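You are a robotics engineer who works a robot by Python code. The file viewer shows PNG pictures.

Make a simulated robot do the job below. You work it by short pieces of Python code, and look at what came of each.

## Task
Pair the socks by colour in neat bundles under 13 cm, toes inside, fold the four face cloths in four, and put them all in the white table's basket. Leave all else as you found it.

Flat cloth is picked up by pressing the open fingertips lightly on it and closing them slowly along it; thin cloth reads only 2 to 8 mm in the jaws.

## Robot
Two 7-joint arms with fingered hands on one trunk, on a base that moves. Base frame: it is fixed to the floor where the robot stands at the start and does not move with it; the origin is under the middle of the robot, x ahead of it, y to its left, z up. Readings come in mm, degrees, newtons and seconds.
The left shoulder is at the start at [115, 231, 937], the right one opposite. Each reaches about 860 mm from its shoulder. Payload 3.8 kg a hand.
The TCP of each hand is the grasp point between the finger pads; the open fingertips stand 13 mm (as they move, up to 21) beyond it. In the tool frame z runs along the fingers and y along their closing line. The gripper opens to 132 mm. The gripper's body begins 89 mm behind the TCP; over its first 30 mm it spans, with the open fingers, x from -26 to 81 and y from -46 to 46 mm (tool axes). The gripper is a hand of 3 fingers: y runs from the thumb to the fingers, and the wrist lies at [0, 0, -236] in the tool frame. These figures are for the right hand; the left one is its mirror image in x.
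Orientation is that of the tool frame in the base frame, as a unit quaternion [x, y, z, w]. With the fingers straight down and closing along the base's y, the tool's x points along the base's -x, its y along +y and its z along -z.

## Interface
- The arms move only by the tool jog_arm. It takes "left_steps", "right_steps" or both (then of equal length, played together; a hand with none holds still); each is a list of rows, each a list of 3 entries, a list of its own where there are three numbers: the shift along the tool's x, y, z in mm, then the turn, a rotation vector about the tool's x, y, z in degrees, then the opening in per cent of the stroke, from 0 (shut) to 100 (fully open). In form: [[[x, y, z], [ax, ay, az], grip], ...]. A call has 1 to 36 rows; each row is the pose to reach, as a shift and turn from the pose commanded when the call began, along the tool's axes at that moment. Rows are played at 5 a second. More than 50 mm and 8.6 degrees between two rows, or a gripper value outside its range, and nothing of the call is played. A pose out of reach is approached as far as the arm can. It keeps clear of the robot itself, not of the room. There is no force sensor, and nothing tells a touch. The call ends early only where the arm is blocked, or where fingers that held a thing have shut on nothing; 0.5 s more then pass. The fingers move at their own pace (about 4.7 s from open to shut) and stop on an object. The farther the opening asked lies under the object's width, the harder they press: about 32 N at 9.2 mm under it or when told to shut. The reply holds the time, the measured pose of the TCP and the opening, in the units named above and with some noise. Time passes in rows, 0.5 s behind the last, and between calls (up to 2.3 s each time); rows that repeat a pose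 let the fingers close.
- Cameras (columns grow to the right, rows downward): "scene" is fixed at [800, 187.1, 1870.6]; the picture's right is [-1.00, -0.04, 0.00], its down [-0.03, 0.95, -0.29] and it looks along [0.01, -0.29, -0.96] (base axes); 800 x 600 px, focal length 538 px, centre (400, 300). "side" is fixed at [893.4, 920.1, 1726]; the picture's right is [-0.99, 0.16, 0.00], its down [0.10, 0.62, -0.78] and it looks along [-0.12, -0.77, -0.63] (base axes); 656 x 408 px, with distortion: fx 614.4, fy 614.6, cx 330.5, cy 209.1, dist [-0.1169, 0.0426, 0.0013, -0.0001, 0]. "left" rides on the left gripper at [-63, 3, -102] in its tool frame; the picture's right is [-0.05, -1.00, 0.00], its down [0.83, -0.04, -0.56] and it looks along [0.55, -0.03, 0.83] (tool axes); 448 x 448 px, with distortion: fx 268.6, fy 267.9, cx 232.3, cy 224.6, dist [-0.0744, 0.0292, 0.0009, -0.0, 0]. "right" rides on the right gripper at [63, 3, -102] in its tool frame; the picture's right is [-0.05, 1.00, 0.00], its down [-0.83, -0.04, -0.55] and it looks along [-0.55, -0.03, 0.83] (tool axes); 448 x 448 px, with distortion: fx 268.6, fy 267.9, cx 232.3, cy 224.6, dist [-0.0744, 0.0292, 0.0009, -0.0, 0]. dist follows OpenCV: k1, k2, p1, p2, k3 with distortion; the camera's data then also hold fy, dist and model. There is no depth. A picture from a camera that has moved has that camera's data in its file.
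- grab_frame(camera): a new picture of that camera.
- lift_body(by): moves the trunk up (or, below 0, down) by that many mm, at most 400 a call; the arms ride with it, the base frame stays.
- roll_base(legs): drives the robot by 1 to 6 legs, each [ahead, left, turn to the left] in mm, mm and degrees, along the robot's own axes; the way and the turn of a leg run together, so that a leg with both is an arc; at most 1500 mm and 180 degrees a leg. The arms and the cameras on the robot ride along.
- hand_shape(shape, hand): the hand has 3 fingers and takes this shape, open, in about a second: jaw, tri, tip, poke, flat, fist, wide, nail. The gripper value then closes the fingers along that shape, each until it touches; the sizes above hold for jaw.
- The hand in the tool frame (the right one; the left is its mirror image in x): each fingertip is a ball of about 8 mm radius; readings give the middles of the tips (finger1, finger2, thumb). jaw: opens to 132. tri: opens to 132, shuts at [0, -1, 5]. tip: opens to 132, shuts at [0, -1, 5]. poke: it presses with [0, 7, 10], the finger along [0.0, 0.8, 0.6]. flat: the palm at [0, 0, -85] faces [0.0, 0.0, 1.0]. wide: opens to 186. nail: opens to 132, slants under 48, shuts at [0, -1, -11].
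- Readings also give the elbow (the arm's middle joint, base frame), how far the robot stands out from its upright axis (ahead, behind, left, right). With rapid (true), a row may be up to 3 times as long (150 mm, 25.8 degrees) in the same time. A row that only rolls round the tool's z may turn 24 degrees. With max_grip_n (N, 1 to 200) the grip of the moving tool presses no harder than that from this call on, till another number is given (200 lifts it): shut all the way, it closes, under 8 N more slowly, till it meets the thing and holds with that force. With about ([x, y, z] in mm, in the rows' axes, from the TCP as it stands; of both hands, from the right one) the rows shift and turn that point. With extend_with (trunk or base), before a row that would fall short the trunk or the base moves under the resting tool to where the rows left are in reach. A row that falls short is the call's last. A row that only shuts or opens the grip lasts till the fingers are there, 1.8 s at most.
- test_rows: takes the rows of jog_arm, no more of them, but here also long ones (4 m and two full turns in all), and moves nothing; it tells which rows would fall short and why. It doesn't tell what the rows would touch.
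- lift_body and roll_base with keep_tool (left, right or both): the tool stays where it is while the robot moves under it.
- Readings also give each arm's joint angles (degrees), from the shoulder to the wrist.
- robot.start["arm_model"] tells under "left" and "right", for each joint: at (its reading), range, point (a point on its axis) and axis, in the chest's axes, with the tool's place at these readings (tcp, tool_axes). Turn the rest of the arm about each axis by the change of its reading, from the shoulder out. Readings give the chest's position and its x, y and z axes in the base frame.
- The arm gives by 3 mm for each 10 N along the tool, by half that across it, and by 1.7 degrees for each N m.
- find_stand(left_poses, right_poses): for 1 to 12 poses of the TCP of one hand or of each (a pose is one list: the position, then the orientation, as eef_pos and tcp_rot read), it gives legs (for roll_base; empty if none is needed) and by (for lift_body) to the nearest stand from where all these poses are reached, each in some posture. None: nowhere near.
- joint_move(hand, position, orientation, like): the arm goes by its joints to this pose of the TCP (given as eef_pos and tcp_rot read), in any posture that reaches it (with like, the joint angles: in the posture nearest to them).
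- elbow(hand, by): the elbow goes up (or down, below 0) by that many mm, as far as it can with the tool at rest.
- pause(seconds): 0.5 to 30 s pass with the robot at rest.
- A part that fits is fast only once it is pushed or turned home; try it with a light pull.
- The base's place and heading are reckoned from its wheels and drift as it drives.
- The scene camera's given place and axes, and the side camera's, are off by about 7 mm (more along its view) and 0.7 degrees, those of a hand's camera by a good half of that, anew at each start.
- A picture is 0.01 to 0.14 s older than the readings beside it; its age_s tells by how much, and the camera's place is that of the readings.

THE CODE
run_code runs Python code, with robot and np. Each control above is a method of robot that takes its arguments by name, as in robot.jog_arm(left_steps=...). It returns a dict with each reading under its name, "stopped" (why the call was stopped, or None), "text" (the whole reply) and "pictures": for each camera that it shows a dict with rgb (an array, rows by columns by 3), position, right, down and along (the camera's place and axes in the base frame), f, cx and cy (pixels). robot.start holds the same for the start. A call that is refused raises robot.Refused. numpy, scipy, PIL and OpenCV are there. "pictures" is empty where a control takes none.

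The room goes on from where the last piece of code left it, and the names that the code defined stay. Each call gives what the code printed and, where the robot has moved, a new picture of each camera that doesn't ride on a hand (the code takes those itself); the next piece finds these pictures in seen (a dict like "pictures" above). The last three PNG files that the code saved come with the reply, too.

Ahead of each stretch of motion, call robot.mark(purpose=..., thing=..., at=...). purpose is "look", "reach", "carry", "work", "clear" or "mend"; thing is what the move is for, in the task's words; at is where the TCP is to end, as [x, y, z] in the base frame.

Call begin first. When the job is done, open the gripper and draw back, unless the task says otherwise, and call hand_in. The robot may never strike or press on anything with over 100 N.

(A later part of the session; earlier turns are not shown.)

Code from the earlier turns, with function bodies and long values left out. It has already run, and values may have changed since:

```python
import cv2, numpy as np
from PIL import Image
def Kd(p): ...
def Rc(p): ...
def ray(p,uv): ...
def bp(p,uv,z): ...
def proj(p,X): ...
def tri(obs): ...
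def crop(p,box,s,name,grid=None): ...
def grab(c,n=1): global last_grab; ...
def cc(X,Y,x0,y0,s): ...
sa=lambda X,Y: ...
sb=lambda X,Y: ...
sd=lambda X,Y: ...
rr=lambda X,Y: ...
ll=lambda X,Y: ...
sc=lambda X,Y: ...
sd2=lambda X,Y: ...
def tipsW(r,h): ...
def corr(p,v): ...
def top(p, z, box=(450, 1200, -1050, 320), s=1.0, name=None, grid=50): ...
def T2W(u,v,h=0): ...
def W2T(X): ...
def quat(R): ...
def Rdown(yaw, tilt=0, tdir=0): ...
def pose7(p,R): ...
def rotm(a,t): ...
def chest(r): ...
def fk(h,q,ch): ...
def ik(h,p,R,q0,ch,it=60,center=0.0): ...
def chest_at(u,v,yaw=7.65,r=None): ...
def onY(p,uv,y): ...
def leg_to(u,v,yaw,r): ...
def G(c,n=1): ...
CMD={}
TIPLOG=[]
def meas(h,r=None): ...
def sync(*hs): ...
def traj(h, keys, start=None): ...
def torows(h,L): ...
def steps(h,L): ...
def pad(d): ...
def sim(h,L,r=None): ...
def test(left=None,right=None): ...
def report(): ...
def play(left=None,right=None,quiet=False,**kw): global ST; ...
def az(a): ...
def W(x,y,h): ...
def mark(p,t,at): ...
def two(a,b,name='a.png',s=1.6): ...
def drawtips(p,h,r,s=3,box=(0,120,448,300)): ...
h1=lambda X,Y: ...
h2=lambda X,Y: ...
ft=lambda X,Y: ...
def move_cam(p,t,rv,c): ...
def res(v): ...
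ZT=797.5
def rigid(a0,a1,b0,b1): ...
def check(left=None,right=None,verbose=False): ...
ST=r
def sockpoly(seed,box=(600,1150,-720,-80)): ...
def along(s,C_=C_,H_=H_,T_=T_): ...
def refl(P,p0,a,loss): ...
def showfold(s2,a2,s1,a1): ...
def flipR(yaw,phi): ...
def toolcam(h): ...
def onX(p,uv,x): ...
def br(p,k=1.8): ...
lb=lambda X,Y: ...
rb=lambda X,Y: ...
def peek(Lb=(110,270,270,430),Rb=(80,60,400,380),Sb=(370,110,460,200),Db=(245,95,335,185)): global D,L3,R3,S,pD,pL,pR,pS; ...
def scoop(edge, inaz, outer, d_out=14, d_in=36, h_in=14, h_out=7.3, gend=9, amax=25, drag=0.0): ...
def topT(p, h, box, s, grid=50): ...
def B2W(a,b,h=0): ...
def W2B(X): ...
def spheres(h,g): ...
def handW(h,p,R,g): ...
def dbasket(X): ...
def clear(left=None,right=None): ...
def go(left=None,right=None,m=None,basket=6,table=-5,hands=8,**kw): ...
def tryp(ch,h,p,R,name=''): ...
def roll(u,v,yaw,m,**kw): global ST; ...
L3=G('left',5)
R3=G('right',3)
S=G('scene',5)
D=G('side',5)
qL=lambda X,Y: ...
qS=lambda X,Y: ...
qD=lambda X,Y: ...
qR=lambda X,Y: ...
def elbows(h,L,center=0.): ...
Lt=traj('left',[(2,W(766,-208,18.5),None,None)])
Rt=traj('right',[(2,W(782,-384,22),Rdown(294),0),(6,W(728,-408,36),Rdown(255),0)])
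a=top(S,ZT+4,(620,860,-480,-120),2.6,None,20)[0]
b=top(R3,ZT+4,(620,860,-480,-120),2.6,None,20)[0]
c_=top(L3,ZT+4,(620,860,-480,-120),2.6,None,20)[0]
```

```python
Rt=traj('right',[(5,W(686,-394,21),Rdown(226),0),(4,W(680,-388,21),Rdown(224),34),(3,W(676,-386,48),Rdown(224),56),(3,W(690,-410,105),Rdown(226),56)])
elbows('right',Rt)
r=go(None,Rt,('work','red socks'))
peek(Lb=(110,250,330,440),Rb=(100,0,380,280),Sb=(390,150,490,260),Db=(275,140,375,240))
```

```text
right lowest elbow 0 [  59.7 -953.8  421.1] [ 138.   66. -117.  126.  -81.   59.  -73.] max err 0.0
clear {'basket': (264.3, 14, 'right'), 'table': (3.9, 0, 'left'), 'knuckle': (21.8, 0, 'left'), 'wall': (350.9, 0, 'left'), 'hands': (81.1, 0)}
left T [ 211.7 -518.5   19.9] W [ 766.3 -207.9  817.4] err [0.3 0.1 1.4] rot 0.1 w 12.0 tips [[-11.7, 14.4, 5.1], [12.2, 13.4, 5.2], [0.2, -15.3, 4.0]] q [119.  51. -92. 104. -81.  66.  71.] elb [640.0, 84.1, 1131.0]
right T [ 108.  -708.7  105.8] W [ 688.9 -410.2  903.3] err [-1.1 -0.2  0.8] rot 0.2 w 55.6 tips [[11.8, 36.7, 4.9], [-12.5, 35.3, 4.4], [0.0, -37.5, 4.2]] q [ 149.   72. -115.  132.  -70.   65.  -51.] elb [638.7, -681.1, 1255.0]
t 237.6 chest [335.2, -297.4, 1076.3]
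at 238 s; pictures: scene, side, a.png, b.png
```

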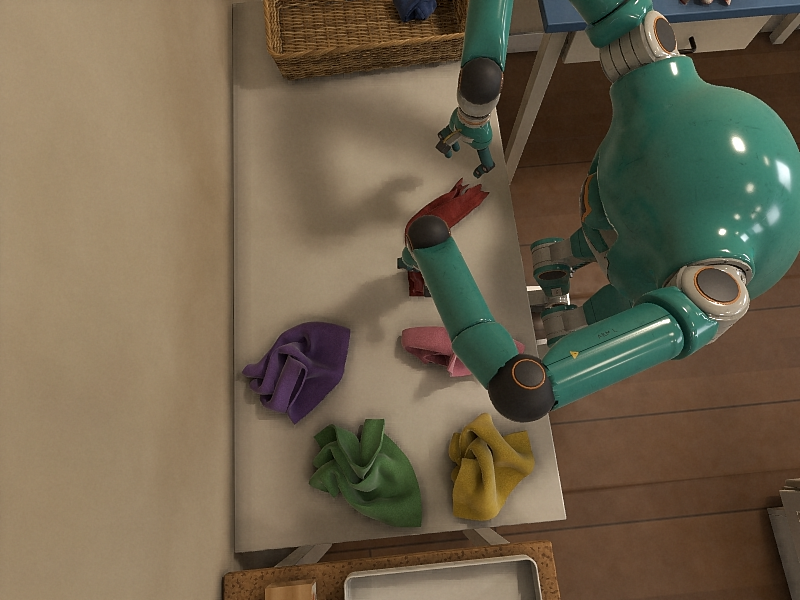

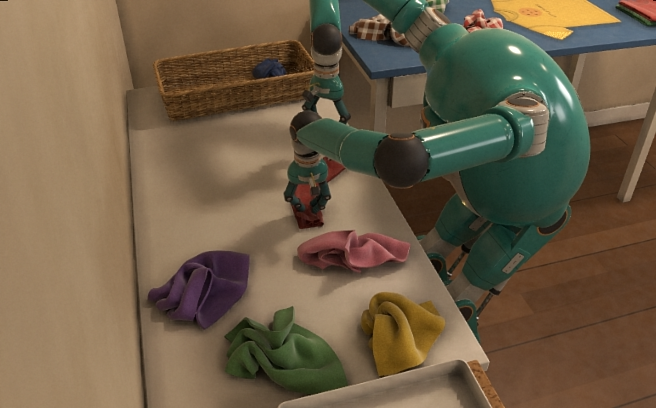

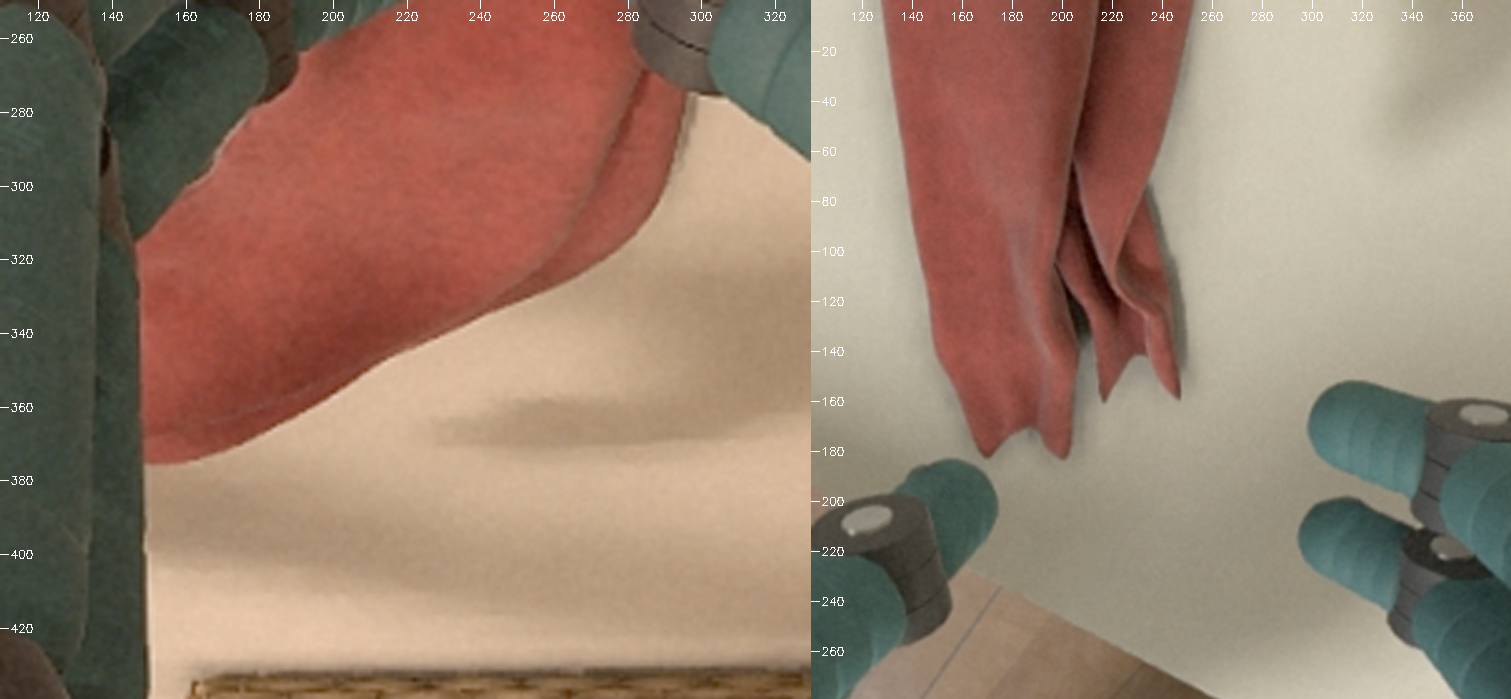

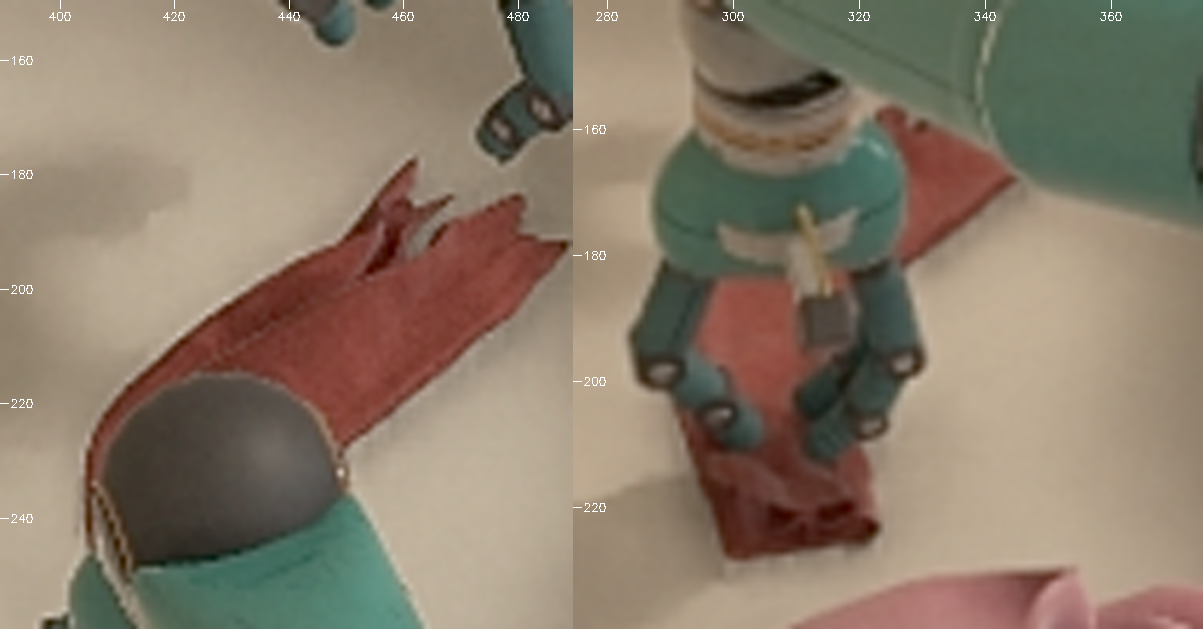

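```python
bx=(600,840,-460,-200)
a=top(S,ZT+4,bx,3,None,20)[0]; b=top(R3,ZT+4,bx,3,None,20)[0]
Image.fromarray(br({'rgb':np.hstack([a,b])},1.4)).save('a.png')
for nm,r_,s_ in [('U1',(170,182),(488,192)),('U2',(201,183),(481,184)),('L1',(217,160),(468,184)),('L2',(247,159),(461.5,177.5)),('Lridge',(221,113),(457,190))]:
    X,e=tri([(R3,r_),(S,s_)]); print(nm,X[:2].round(),round(X[2]-ZT),e, bp(R3,r_,ZT+3)[:2].round(), bp(S,s_,ZT+3)[:2].round())
```

```text
U1 [ 625. -396.] 4 [0.6, 0.6] [ 624. -397.] [ 625. -396.]
U2 [ 640. -417.] 1 [0.2, 0.2] [ 641. -417.] [ 641. -416.]
L1 [ 670. -410.] 12 [1.5, 1.5] [ 666. -413.] [ 670. -414.]
L2 [ 684. -429.] 7 [0.8, 0.8] [ 683. -430.] [ 685. -430.]
Lridge [ 697. -390.] 19 [0.8, 0.8] [ 695. -391.] [ 694. -399.]
at 238 s; pictures: a.png
```

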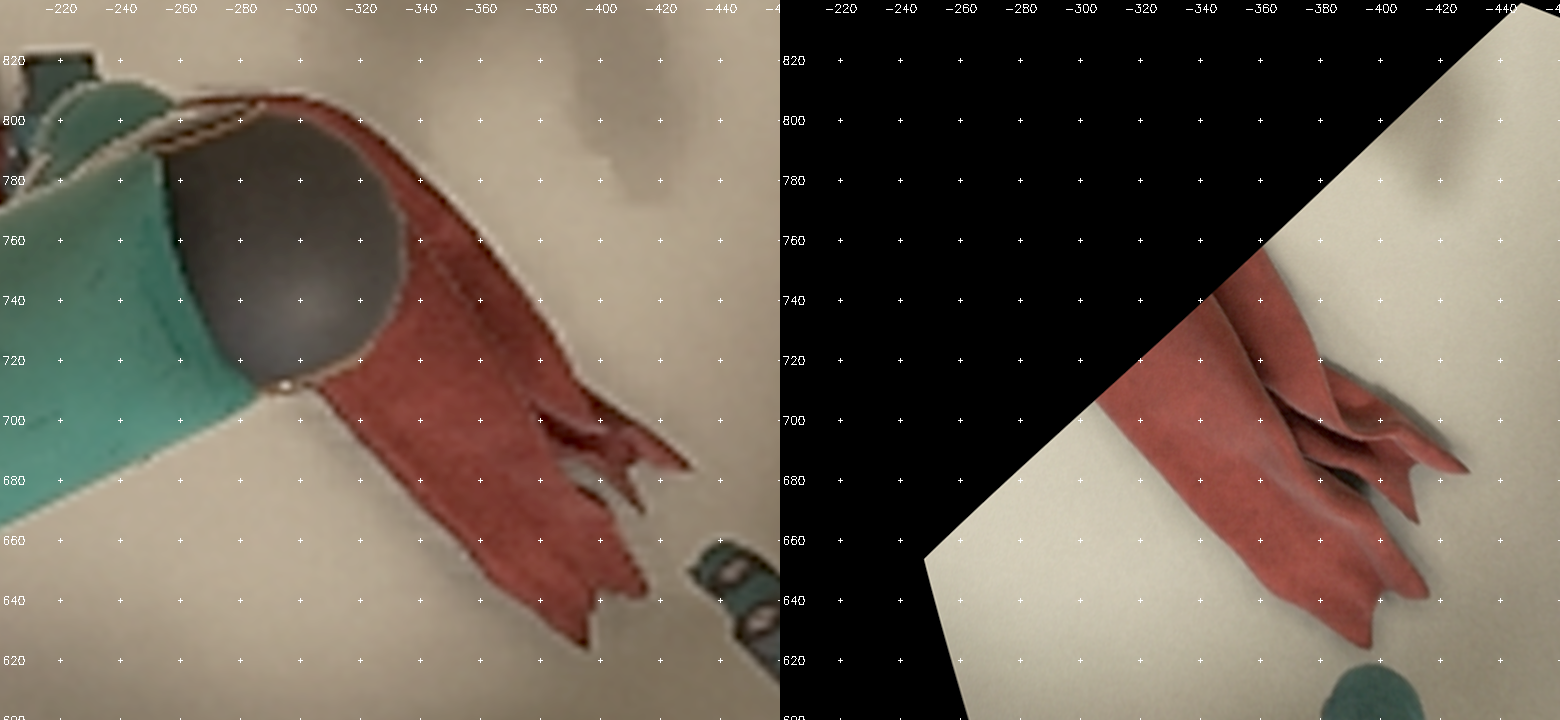

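```python
SC=scoop(W(636,-399,0),43,'thumb',d_out=16,d_in=34,h_in=12.0,h_out=7.2)
p0,R0,g0=SC[0]; print(p0-[0,0,ZT],g0,len(SC))
Lt=traj('left',[(2,W(766,-208,40),Rdown(86,8,-90),14),(8,W(712,-290,80),Rdown(22,0,0),26),(7,p0+np.array([4,8,34]),Rdown(-36,4,43),g0),(3,p0+np.array([0,0,8]),R0,g0),(2,p0,R0,g0)])
Rt=traj('right',[(9,W(720,-610,130),Rdown(196),46)])
elbows('left',Lt+SC); elbows('right',Rt)
mark('reach','red socks',p0)
r=go(Lt,Rt,('reach','red socks','left'))
peek(Lb=(120,100,360,340),Rb=(0,0,448,448),Sb=(420,140,520,240),Db=(290,110,390,210))
```

```text
[ 642.4 -393.    13.8] 33.72987159051873 11
left lowest elbow 22 [ 126.2 -420.6  324.6] [126.  14. -88. 100. -88.  79. -32.] max err 0.0
right lowest elbow 8 [ -127.5 -1089.2   380.7] [ 155.  109. -122.  126.  -76.   86.  -56.] max err 0.0
clear {'basket': (80.4, 8, 'right'), 'table': (-1.5, 21, 'left'), 'knuckle': (15.2, 21, 'left'), 'wall': (350.9, 0, 'left'), 'hands': (92.6, 19)}
left T [  63.  -687.    17.3] W [ 641.4 -394.7  814.8] err [-1.  -1.7  3.5] rot 0.3 w 32.8 tips [[-11.9, 24.1, 6.1], [11.4, 25.1, 6.1], [-0.2, -24.1, 3.4]] q [126.  14. -88. 100. -88.  79. -32.] elb [668.1, -122.0, 1126.0]
right T [ 111.1 -910.7  129.7] W [ 718.8 -610.   927.2] err [-1.2  0.  -0.3] rot 0.2 w 46.2 tips [[12.1, 30.5, 4.6], [-12.0, 31.4, 4.6], [0.1, -32.0, 3.7]] q [ 149.  109. -116.  127.  -75.   86.  -56.] elb [505.0, -820.1, 1178.0]
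t 242.5 chest [334.8, -297.3, 1077.3]
at 242 s; pictures: scene, side, a.png, b.png
```

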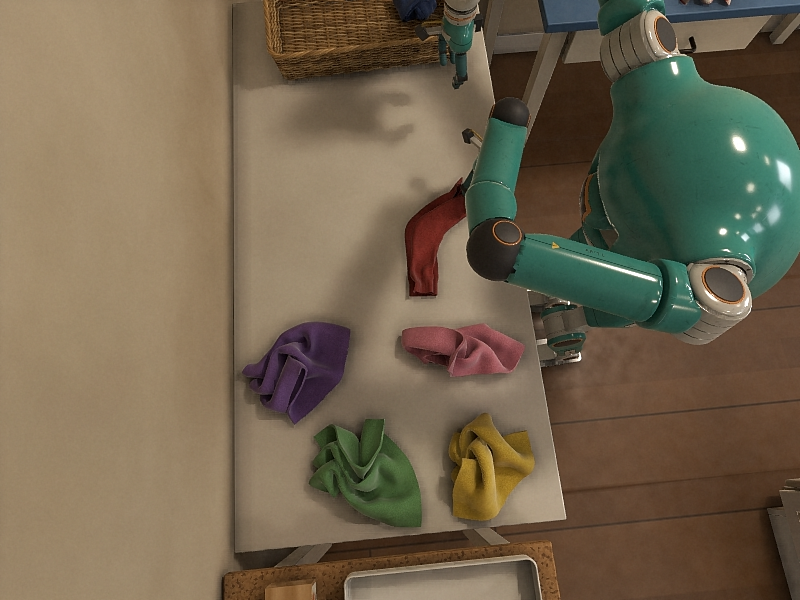

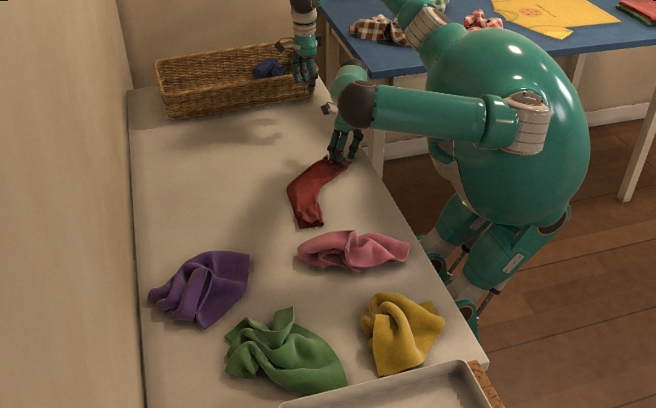

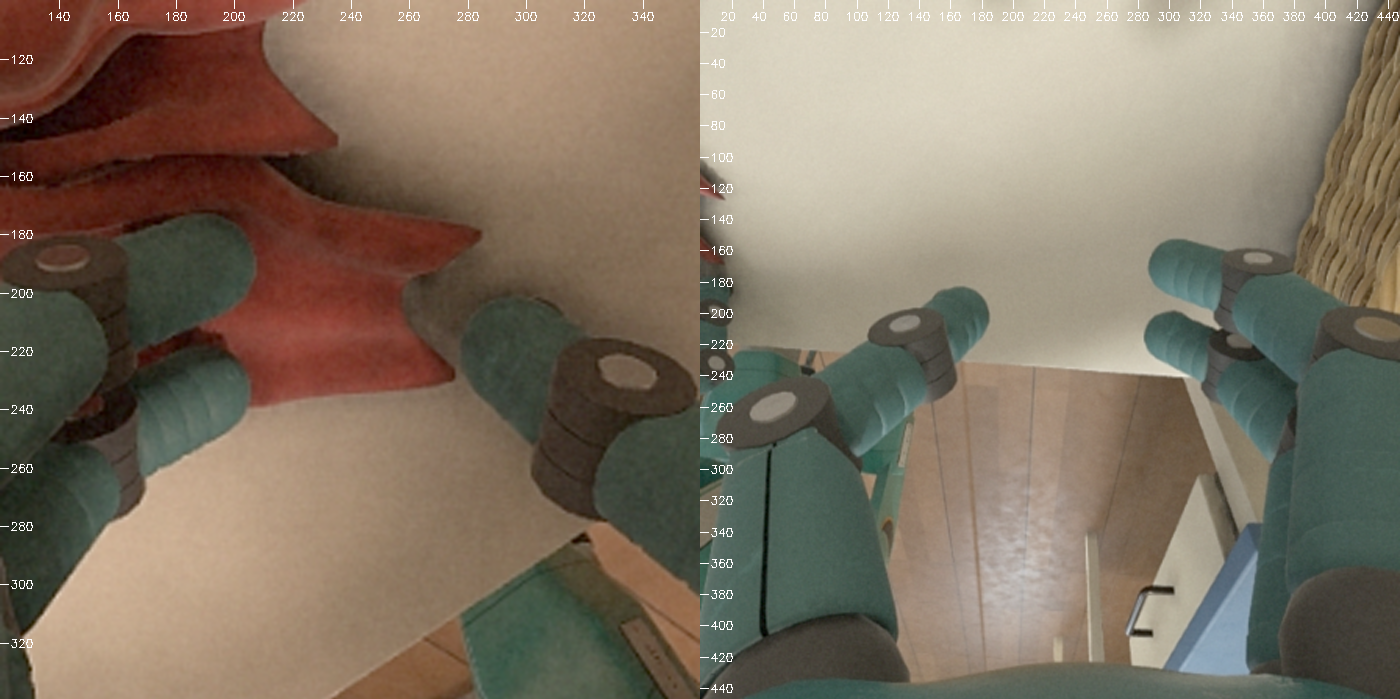

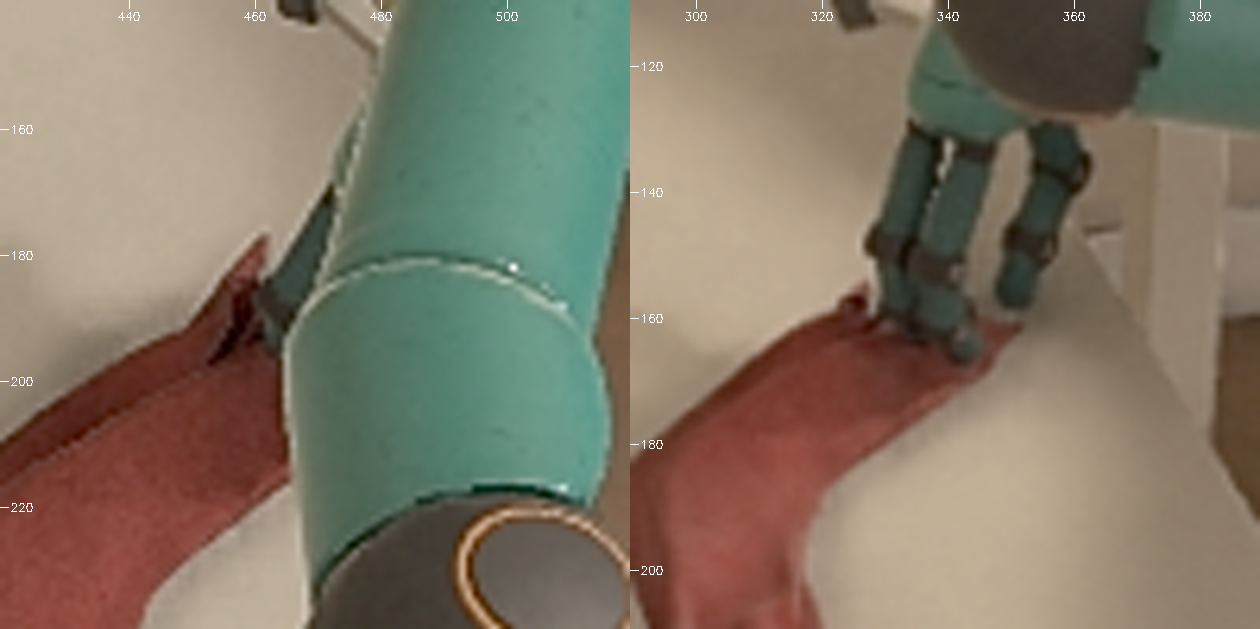

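```python
SC2=[(p+np.array([0,0,2.0]),R,g) for p,R,g in SC]
r=go(SC2[1:],None,('reach','red socks'))
peek(Lb=(120,100,360,340),Rb=(0,60,200,260),Sb=(420,140,520,240),Db=(290,110,390,210))
```

```text
clear {'basket': (80.4, 0, 'right'), 'table': (0.5, 4, 'left'), 'knuckle': (15.4, 5, 'left'), 'wall': (421.0, 0, 'right'), 'hands': (95.5, 0)}
left T [  73.8 -678.8   15.4] W [ 651.  -385.1  812.9] err [-0.2 -0.2 -0.4] rot 0.4 w 3.0 tips [[-12.3, 6.4, 4.1], [12.6, 0.0, 1.2], [-0.3, -1.0, -0.7]] q [128.  13. -90.  99. -89.  82. -31.] elb [664.9, -133.9, 1132.9]
right T [ 111.5 -910.6  129.7] W [ 719.2 -609.9  927.2] err [-0.8  0.1 -0.3] rot 0.3 w 46.2 tips [[12.1, 30.5, 4.6], [-12.0, 31.4, 4.6], [0.1, -32.0, 3.7]] q [ 149.  109. -116.  127.  -75.   86.  -56.] elb [505.0, -820.1, 1178.0]
t 244.9 chest [335.2, -297.3, 1077.2]
at 245 s; pictures: scene, side, a.png, b.png
```

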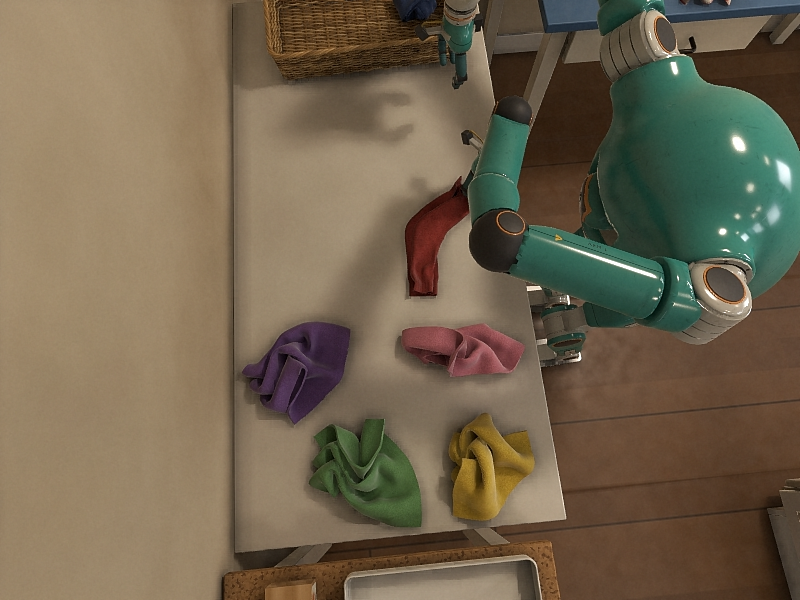

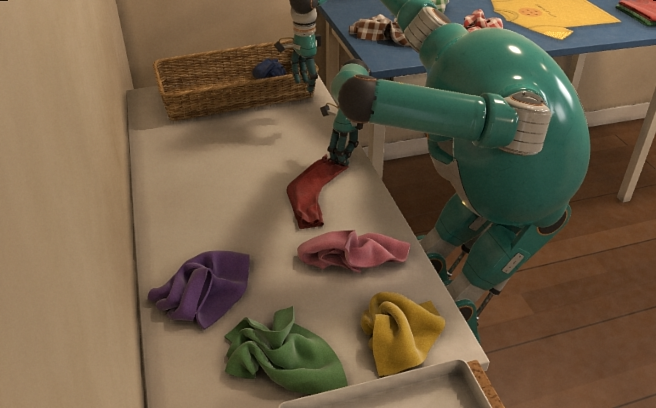

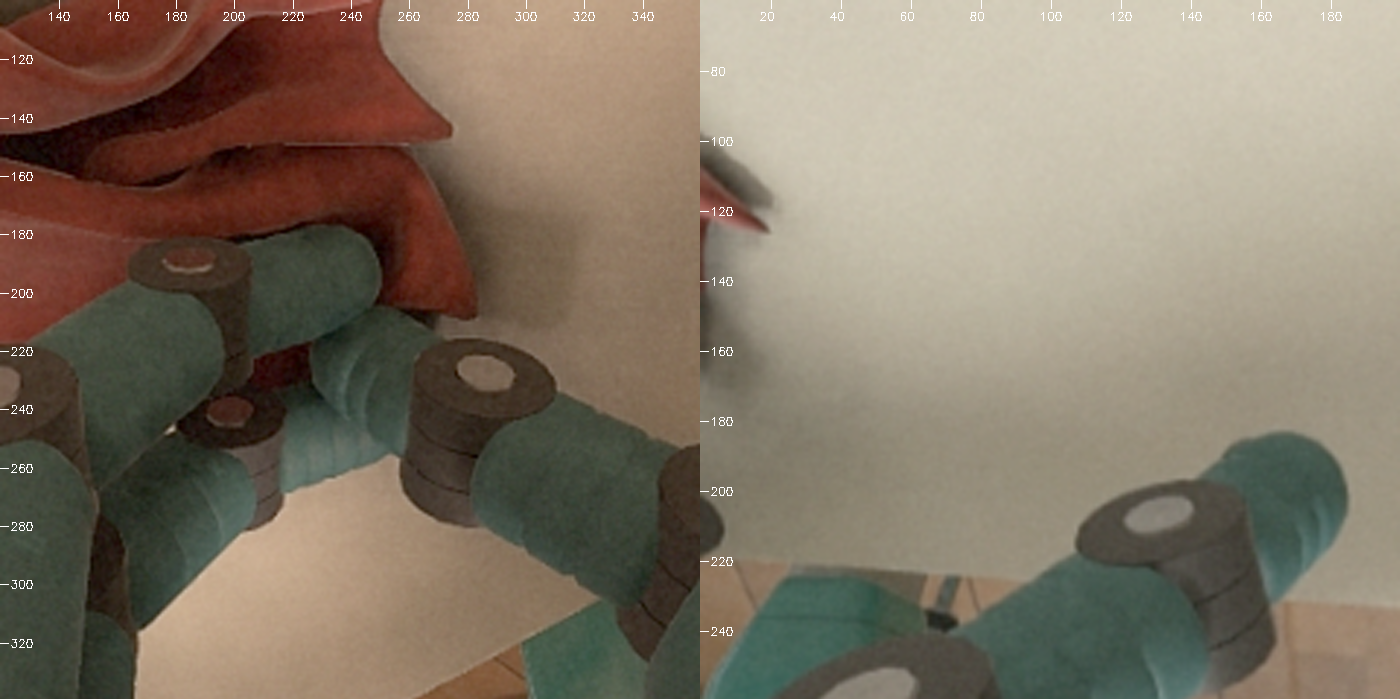

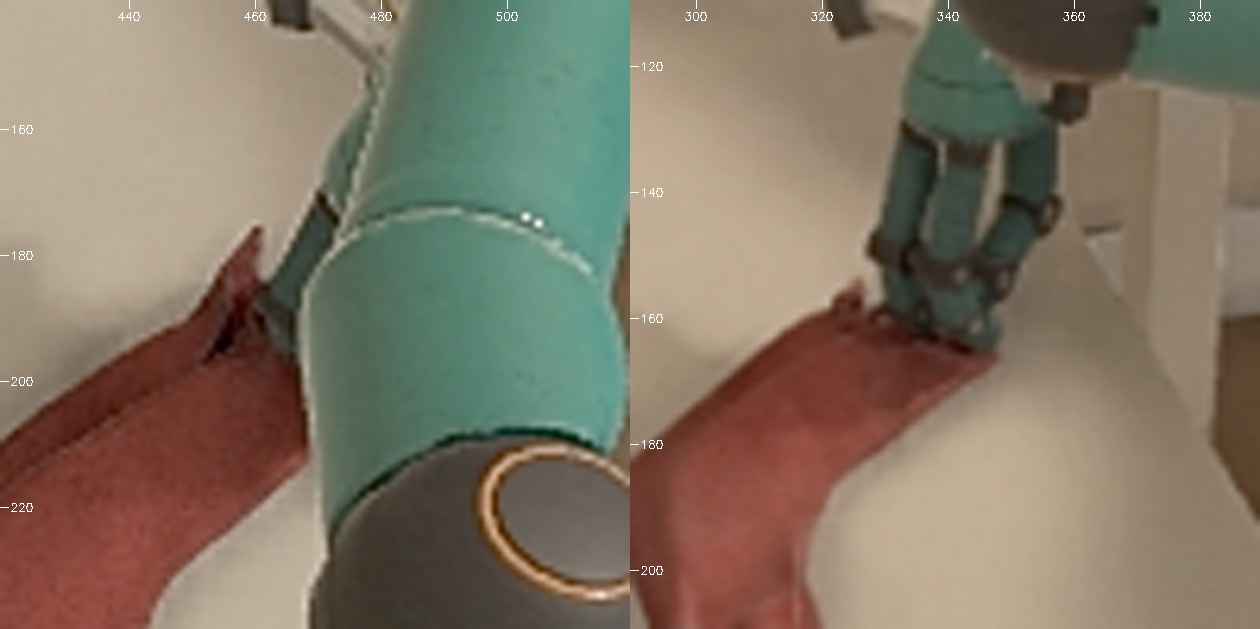

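```python
L3=G('left',4)
crop(br(L3,2.0),(130,130,320,300),6,'a.png',20)
print(TIPLOG[-12:])
```

```text
[('right', 'jaw', 0.0, [[12.2, 0.9, 1.0], [-12.0, 5.8, 5.3], [0.3, 1.9, -0.8]]), ('right', 'jaw', 56.8, [[12.1, 36.1, 4.2], [-12.6, 37.1, 6.0], [0.8, -37.8, 3.6]]), ('right', 'jaw', 65.2, [[11.2, 40.1, 4.1], [-12.0, 41.2, 6.6], [-0.4, -42.3, 4.5]]), ('right', 'jaw', 70.0, [[12.2, 43.4, 5.3], [-11.9, 42.3, 6.0], [0.8, -44.4, 3.3]]), ('right', 'jaw', 79.4, [[12.3, 47.2, 5.2], [-12.2, 47.7, 4.6], [0.3, -48.7, 3.5]]), ('right', 'jaw', 0.0, [[12.4, 5.6, 5.9], [-12.1, 4.5, 6.1], [0.1, -7.7, 4.5]]), ('left', 'jaw', 12.4, [[-11.7, 14.4, 5.1], [12.2, 13.4, 5.2], [0.2, -15.3, 4.0]]), ('right', 'jaw', 0.0, [[12.0, 5.5, 5.7], [-12.1, 4.5, 6.1], [-0.5, -7.9, 4.4]]), ('right', 'jaw', 55.6, [[11.8, 36.7, 4.9], [-12.5, 35.3, 4.4], [0.0, -37.5, 4.2]]), ('left', 'jaw', 32.8, [[-11.9, 24.1, 6.1], [11.4, 25.1, 6.1], [-0.2, -24.1, 3.4]]), ('right', 'jaw', 46.2, [[12.1, 30.5, 4.6], [-12.0, 31.4, 4.6], [0.1, -32.0, 3.7]]), ('left', 'jaw', 3.0, [[-12.3, 6.4, 4.1], [12.6, 0.0, 1.2], [-0.3, -1.0, -0.7]])]
at 245 s; pictures: a.png
```

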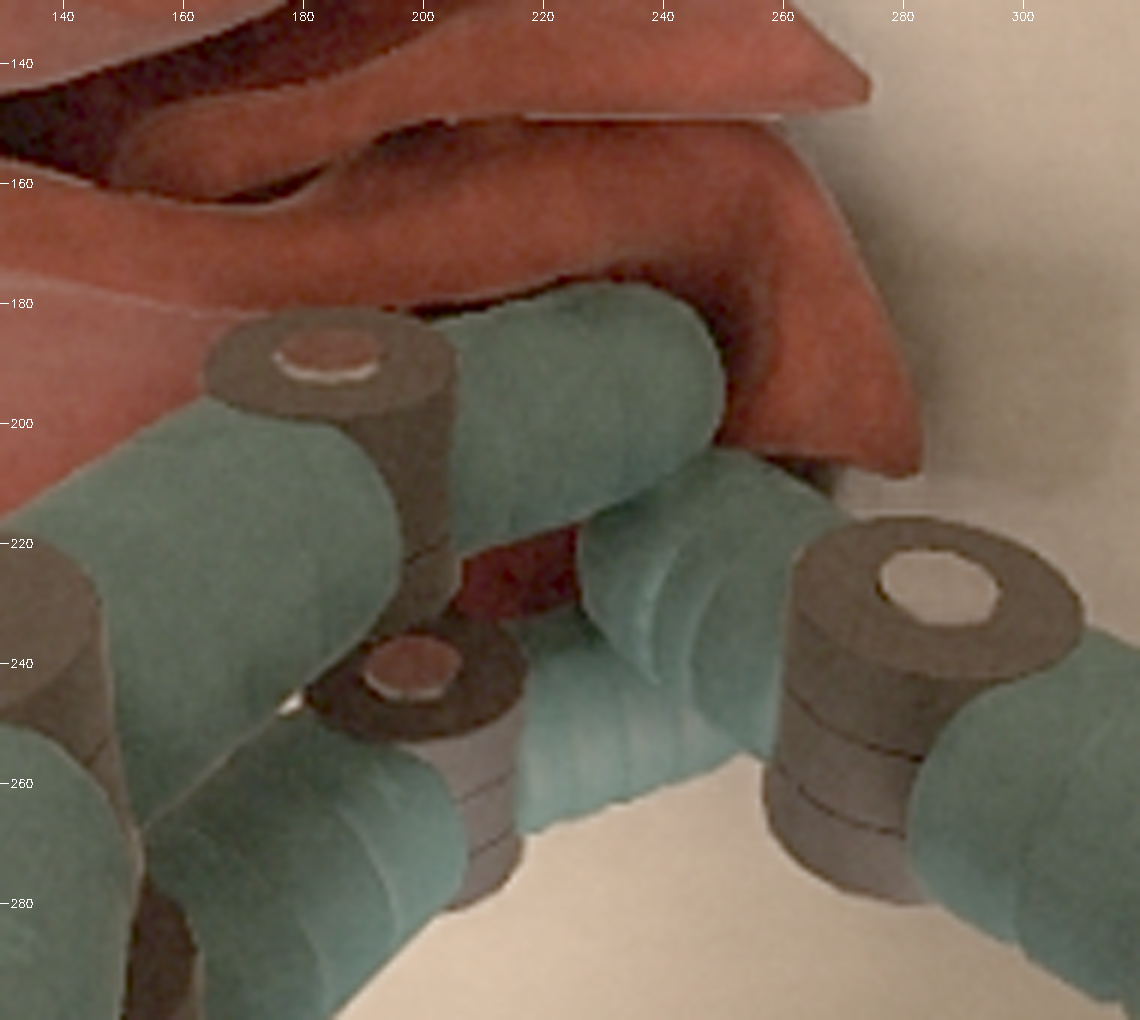

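```python
d=az(43)
pc=W(632.5,-406.5,0)+39*d
Lt=traj('left',[(2,CMD['left'][0]+np.array([0,0,10]),Rdown(-47,6,43),10),(4,pc+np.array([0,0,42]),Rdown(-47),28)])
r=go(Lt,None,('mend','red socks'))
peek(Lb=(120,70,360,310),Rb=(0,60,200,260),Sb=(420,140,520,240),Db=(290,110,390,210))
Image.fromarray(br({'rgb':top(L3,ZT+4,(600,740,-450,-310),5,None,20)[0]},1.5)).save('c.png')
```

```text
clear {'basket': (80.4, 0, 'right'), 'table': (5.8, 0, 'left'), 'knuckle': (21.3, 0, 'left'), 'wall': (421.0, 0, 'right'), 'hands': (96.6, 0)}
left T [  84.1 -675.6   41.7] W [ 660.8 -380.6  839.2] err [-0.2 -0.7 -0.3] rot 0.2 w 28.0 tips [[-12.5, 22.5, 5.7], [11.9, 22.4, 5.5], [-0.1, -22.7, 4.0]] q [125.  20. -85. 100. -83.  79. -39.] elb [672.8, -87.2, 1128.9]
right T [ 111.5 -910.6  129.7] W [ 719.2 -609.9  927.2] err [-0.8  0.1 -0.3] rot 0.2 w 46.2 tips [[12.1, 30.5, 4.6], [-12.0, 31.4, 4.6], [0.1, -32.0, 3.7]] q [ 149.  109. -116.  127.  -75.   86.  -56.] elb [505.0, -820.1, 1178.0]
t 246.4 chest [335.3, -297.2, 1077.2]
at 246 s; pictures: scene, side, a.png, b.png, c.png
```

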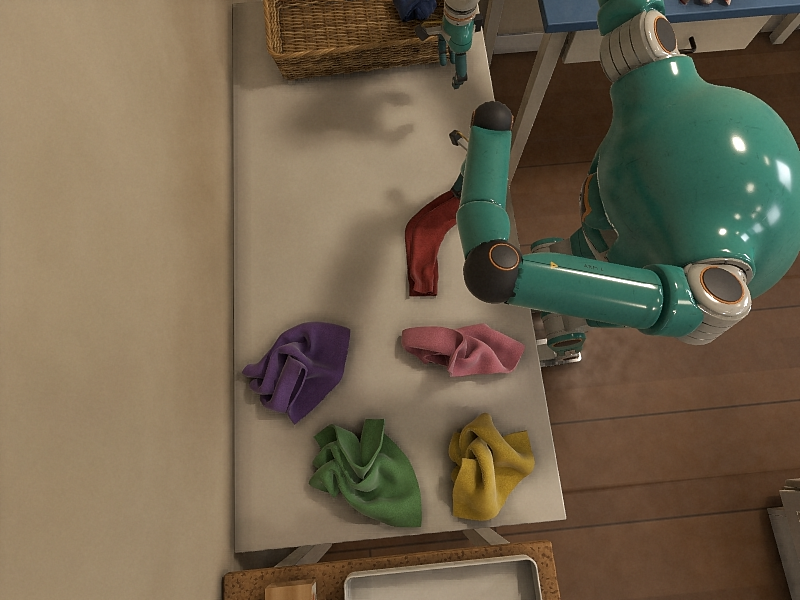

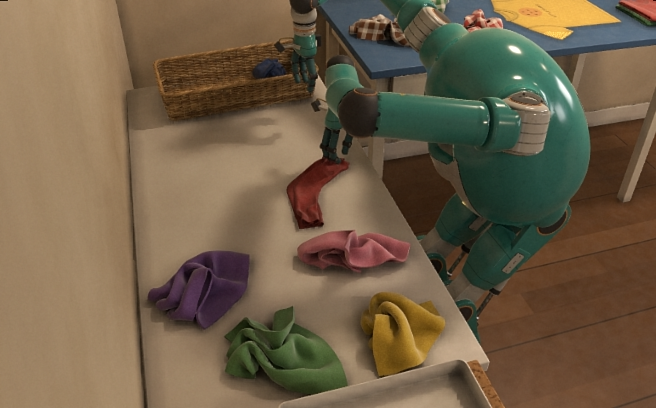

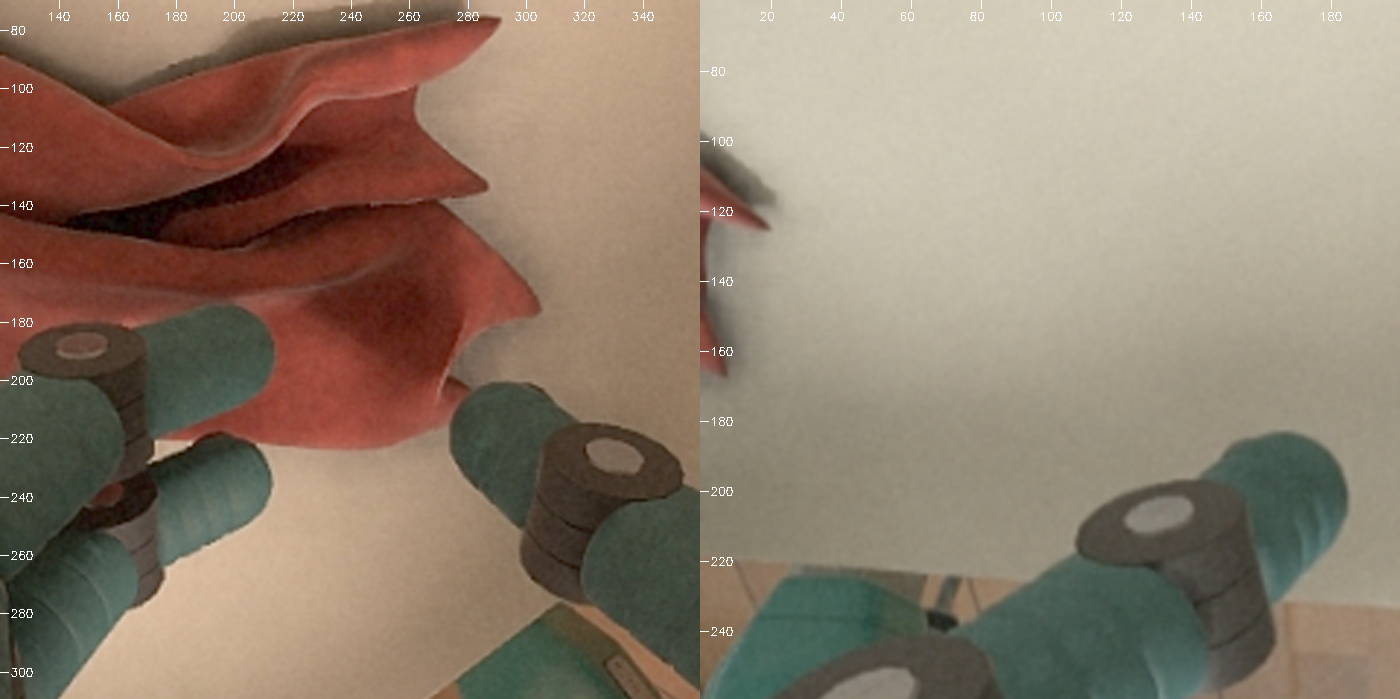

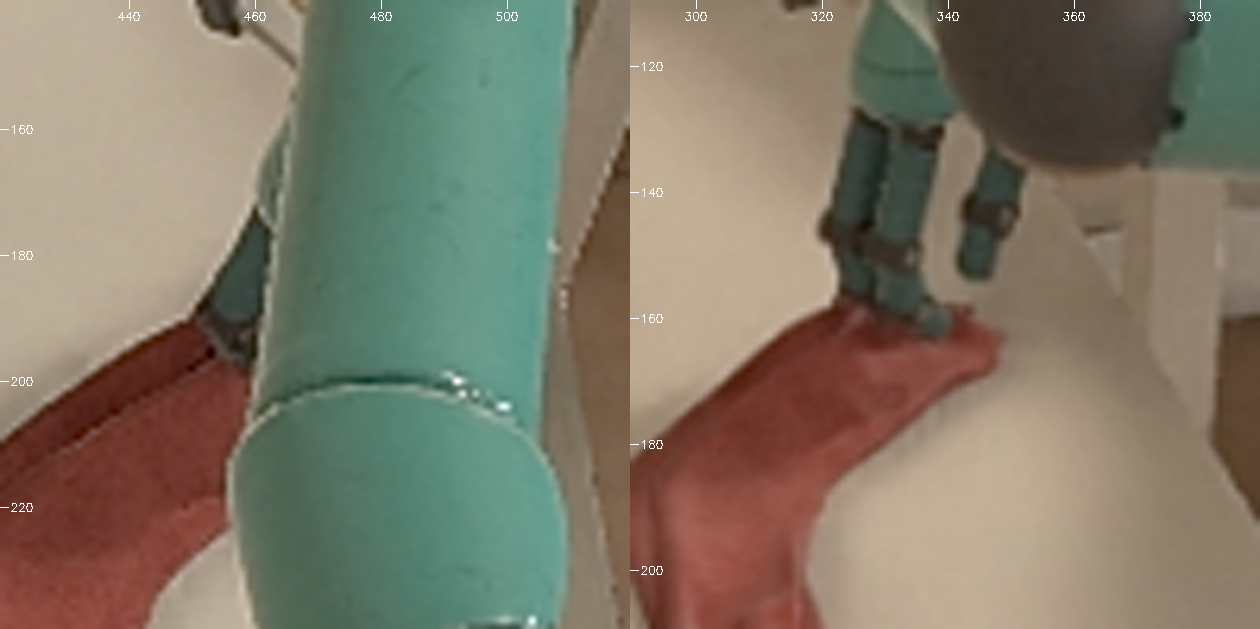

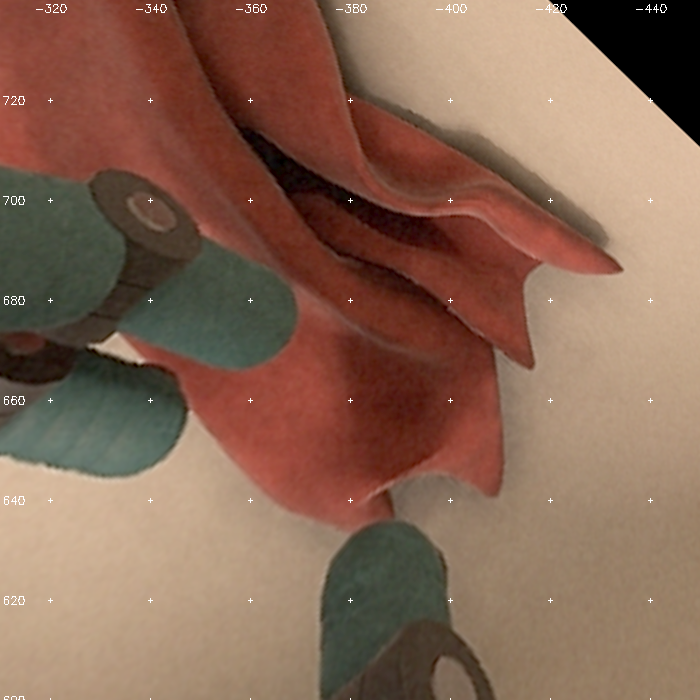

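```python
pc=W(666,-371.5,15.5)
Lt=traj('left',[(2,pc+np.array([0,0,14]),Rdown(-47),30),(3,pc,Rdown(-47),30)])
r=go(Lt,None,('mend','red socks'))
e=ST['left_eef_pos'][2]-pc[2]; print('press',e)
Lt=traj('left',[(8,pc,None,0),(2,None,None,0)])
r=go(Lt,None,None)
peek(Lb=(120,90,360,330),Rb=(0,60,200,260),Sb=(420,140,520,240),Db=(290,110,390,210))
```

```text
clear {'basket': (80.4, 0, 'right'), 'table': (2.5, 4, 'left'), 'knuckle': (20.5, 4, 'left'), 'wall': (421.0, 0, 'right'), 'hands': (110.0, 0)}
left T [  90.8 -667.5   17.2] W [ 666.4 -371.7  814.7] err [ 0.4 -0.2  1.7] rot 0.2 w 30.4 tips [[-12.5, 22.5, 5.7], [11.7, 23.1, 4.8], [0.5, -24.0, 3.8]] q [123.  21. -87. 100. -86.  77. -40.] elb [675.0, -80.1, 1115.1]
right T [ 111.4 -910.6  129.9] W [ 719.1 -609.9  927.4] err [-0.9  0.1 -0.1] rot 0.3 w 46.2 tips [[12.1, 30.5, 4.6], [-12.0, 31.4, 4.6], [0.1, -32.0, 3.7]] q [ 149.  109. -116.  127.  -75.   86.  -56.] elb [505.0, -820.1, 1178.0]
t 247.6 chest [335.0, -297.2, 1077.3]
press 1.7000000000000455
clear {'basket': (80.4, 0, 'right'), 'table': (2.5, 0, 'left'), 'knuckle': (20.5, 0, 'left'), 'wall': (421.0, 0, 'right'), 'hands': (119.5, 0)}
left T [  91.  -667.3   15.6] W [ 666.5 -371.4  813.1] err [0.5 0.1 0.1] rot 0.2 w 7.0 tips [[-11.5, 7.2, 3.2], [10.6, 5.7, 2.8], [-0.2, -6.3, 1.7]] q [122.  21. -87. 100. -86.  77. -40.] elb [674.9, -79.9, 1114.0]
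right T [ 111.5 -910.6  129.8] W [ 719.2 -609.9  927.3] err [-0.8  0.1 -0.2] rot 0.3 w 46.2 tips [[12.1, 30.5, 4.6], [-12.0, 31.4, 4.6], [0.1, -32.0, 3.7]] q [ 149.  109. -116.  127.  -75.   86.  -56.] elb [505.0, -820.1, 1178.0]
t 250.1 chest [335.2, -297.3, 1077.2]
at 250 s; pictures: scene, side, a.png, b.png
```

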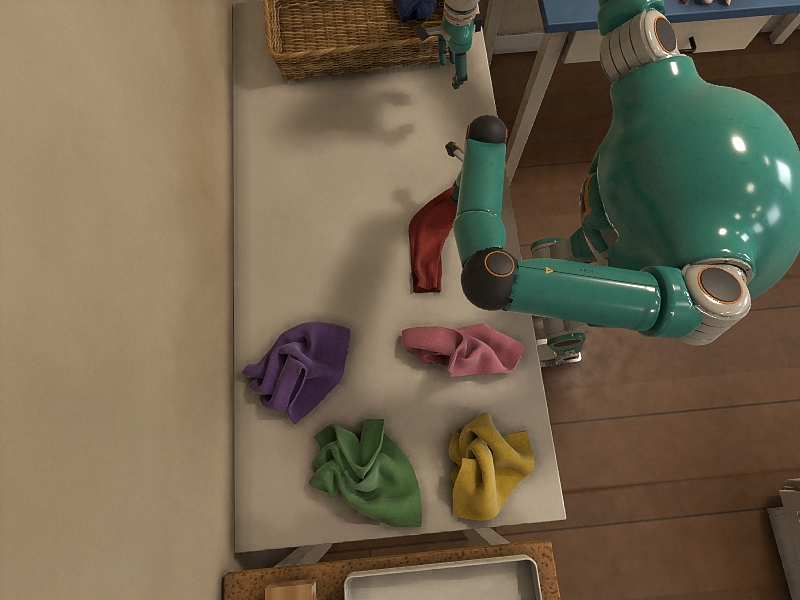

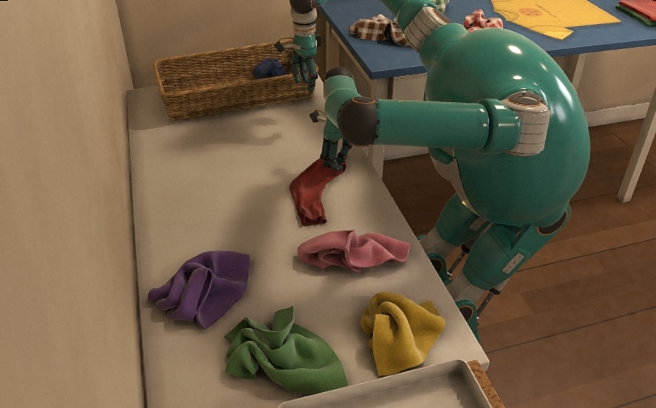

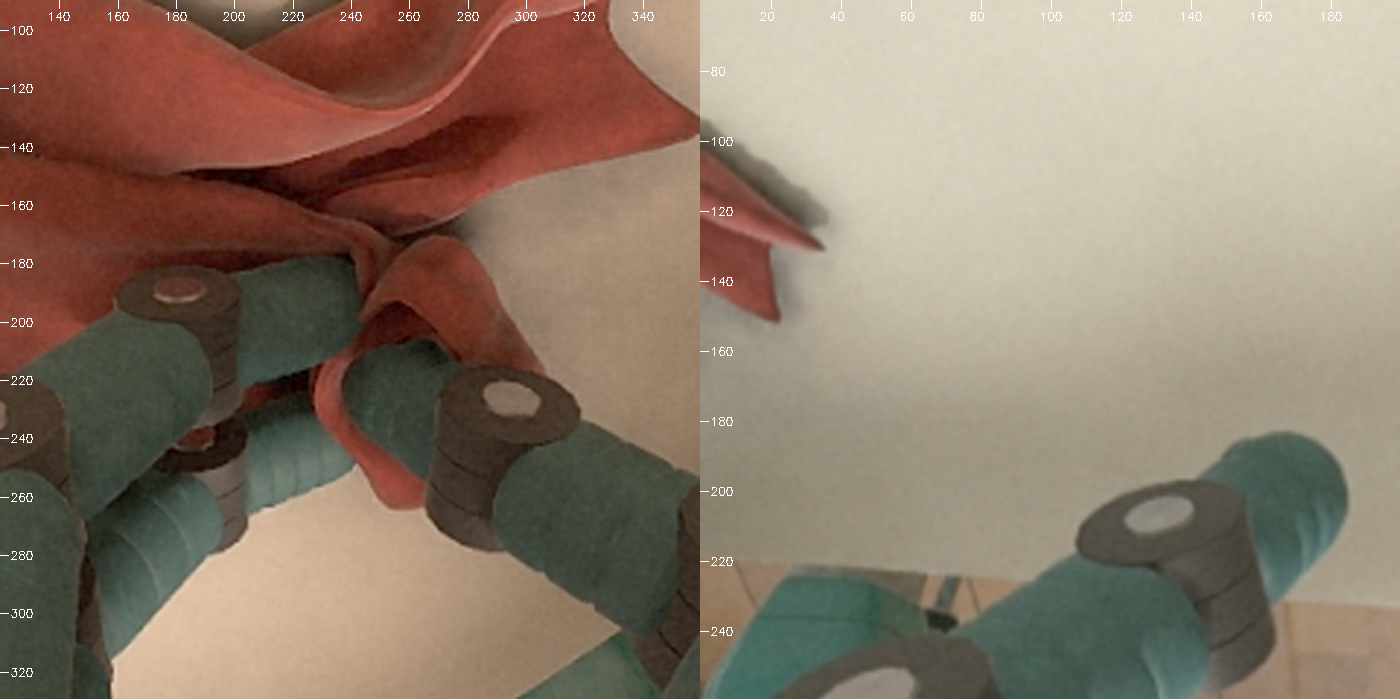

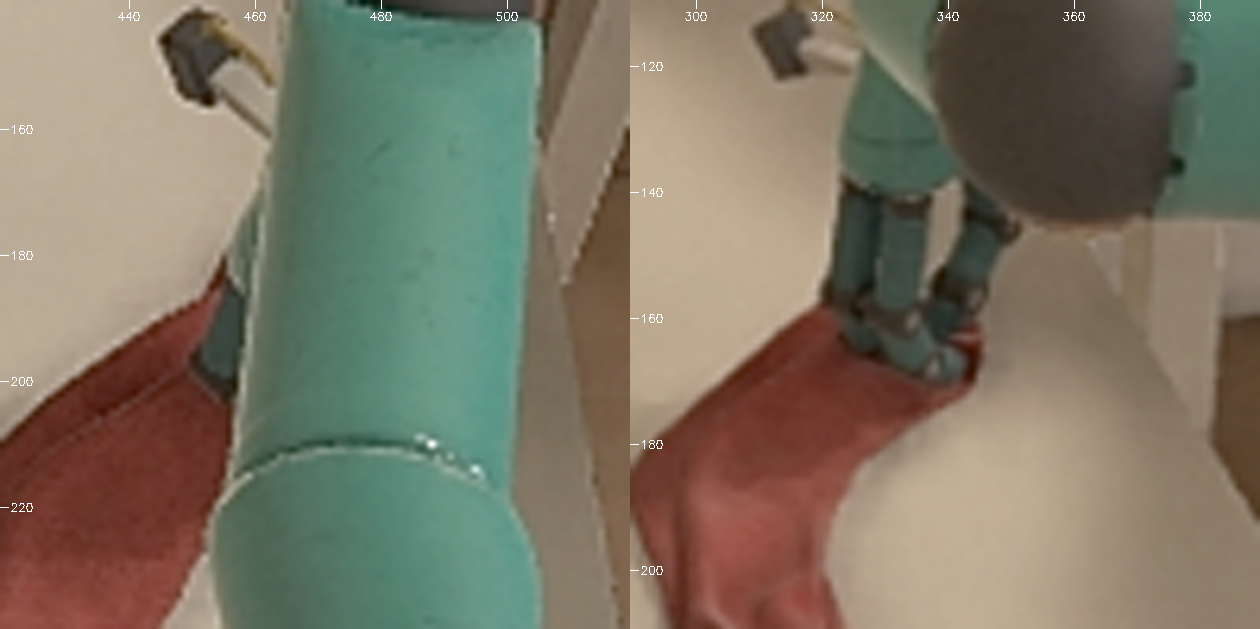

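```python
Lt=traj('left',[(3,W(674,-363,46),Rdown(-44,10,226),0),(5,W(710,-324,74),Rdown(-33,38,237),0),(4,W(736,-276,52),Rdown(-23,58,247),0),(2,W(740,-267,38),Rdown(-22,60,248),0)])
elbows('left',Lt)
r=go(Lt,None,('work','red socks'))
peek(Lb=(40,40,400,400),Rb=(0,60,200,260),Sb=(390,180,490,300),Db=(270,130,370,230))
```

```text
left lowest elbow 13 [  89.9 -165.2  179.7] [ 84.  50. -61.  89. -49.  66. -79.] max err 0.0
clear {'basket': (80.4, 0, 'right'), 'table': (10.4, 0, 'left'), 'knuckle': (13.8, 13, 'left'), 'wall': (294.2, 13, 'left'), 'hands': (124.3, 0)}
left T [ 177.7 -573.4   38.1] W [ 739.9 -266.8  835.6] err [-0.1  0.2  0.1] rot 0.2 w 6.0 tips [[-11.5, 7.2, 3.2], [10.6, 5.7, 2.8], [0.3, -4.4, 1.2]] q [ 84.  50. -60.  90. -49.  66. -78.] elb [598.1, 127.1, 976.1]
right T [ 111.5 -910.6  129.8] W [ 719.2 -609.9  927.3] err [-0.8  0.1 -0.2] rot 0.2 w 46.2 tips [[12.1, 30.5, 4.6], [-12.0, 31.4, 4.6], [0.1, -32.0, 3.7]] q [ 149.  109. -116.  127.  -75.   86.  -56.] elb [505.0, -820.1, 1178.0]
t 253.4 chest [335.3, -297.3, 1077.0]
at 254 s; pictures: scene, side, a.png, b.png
```

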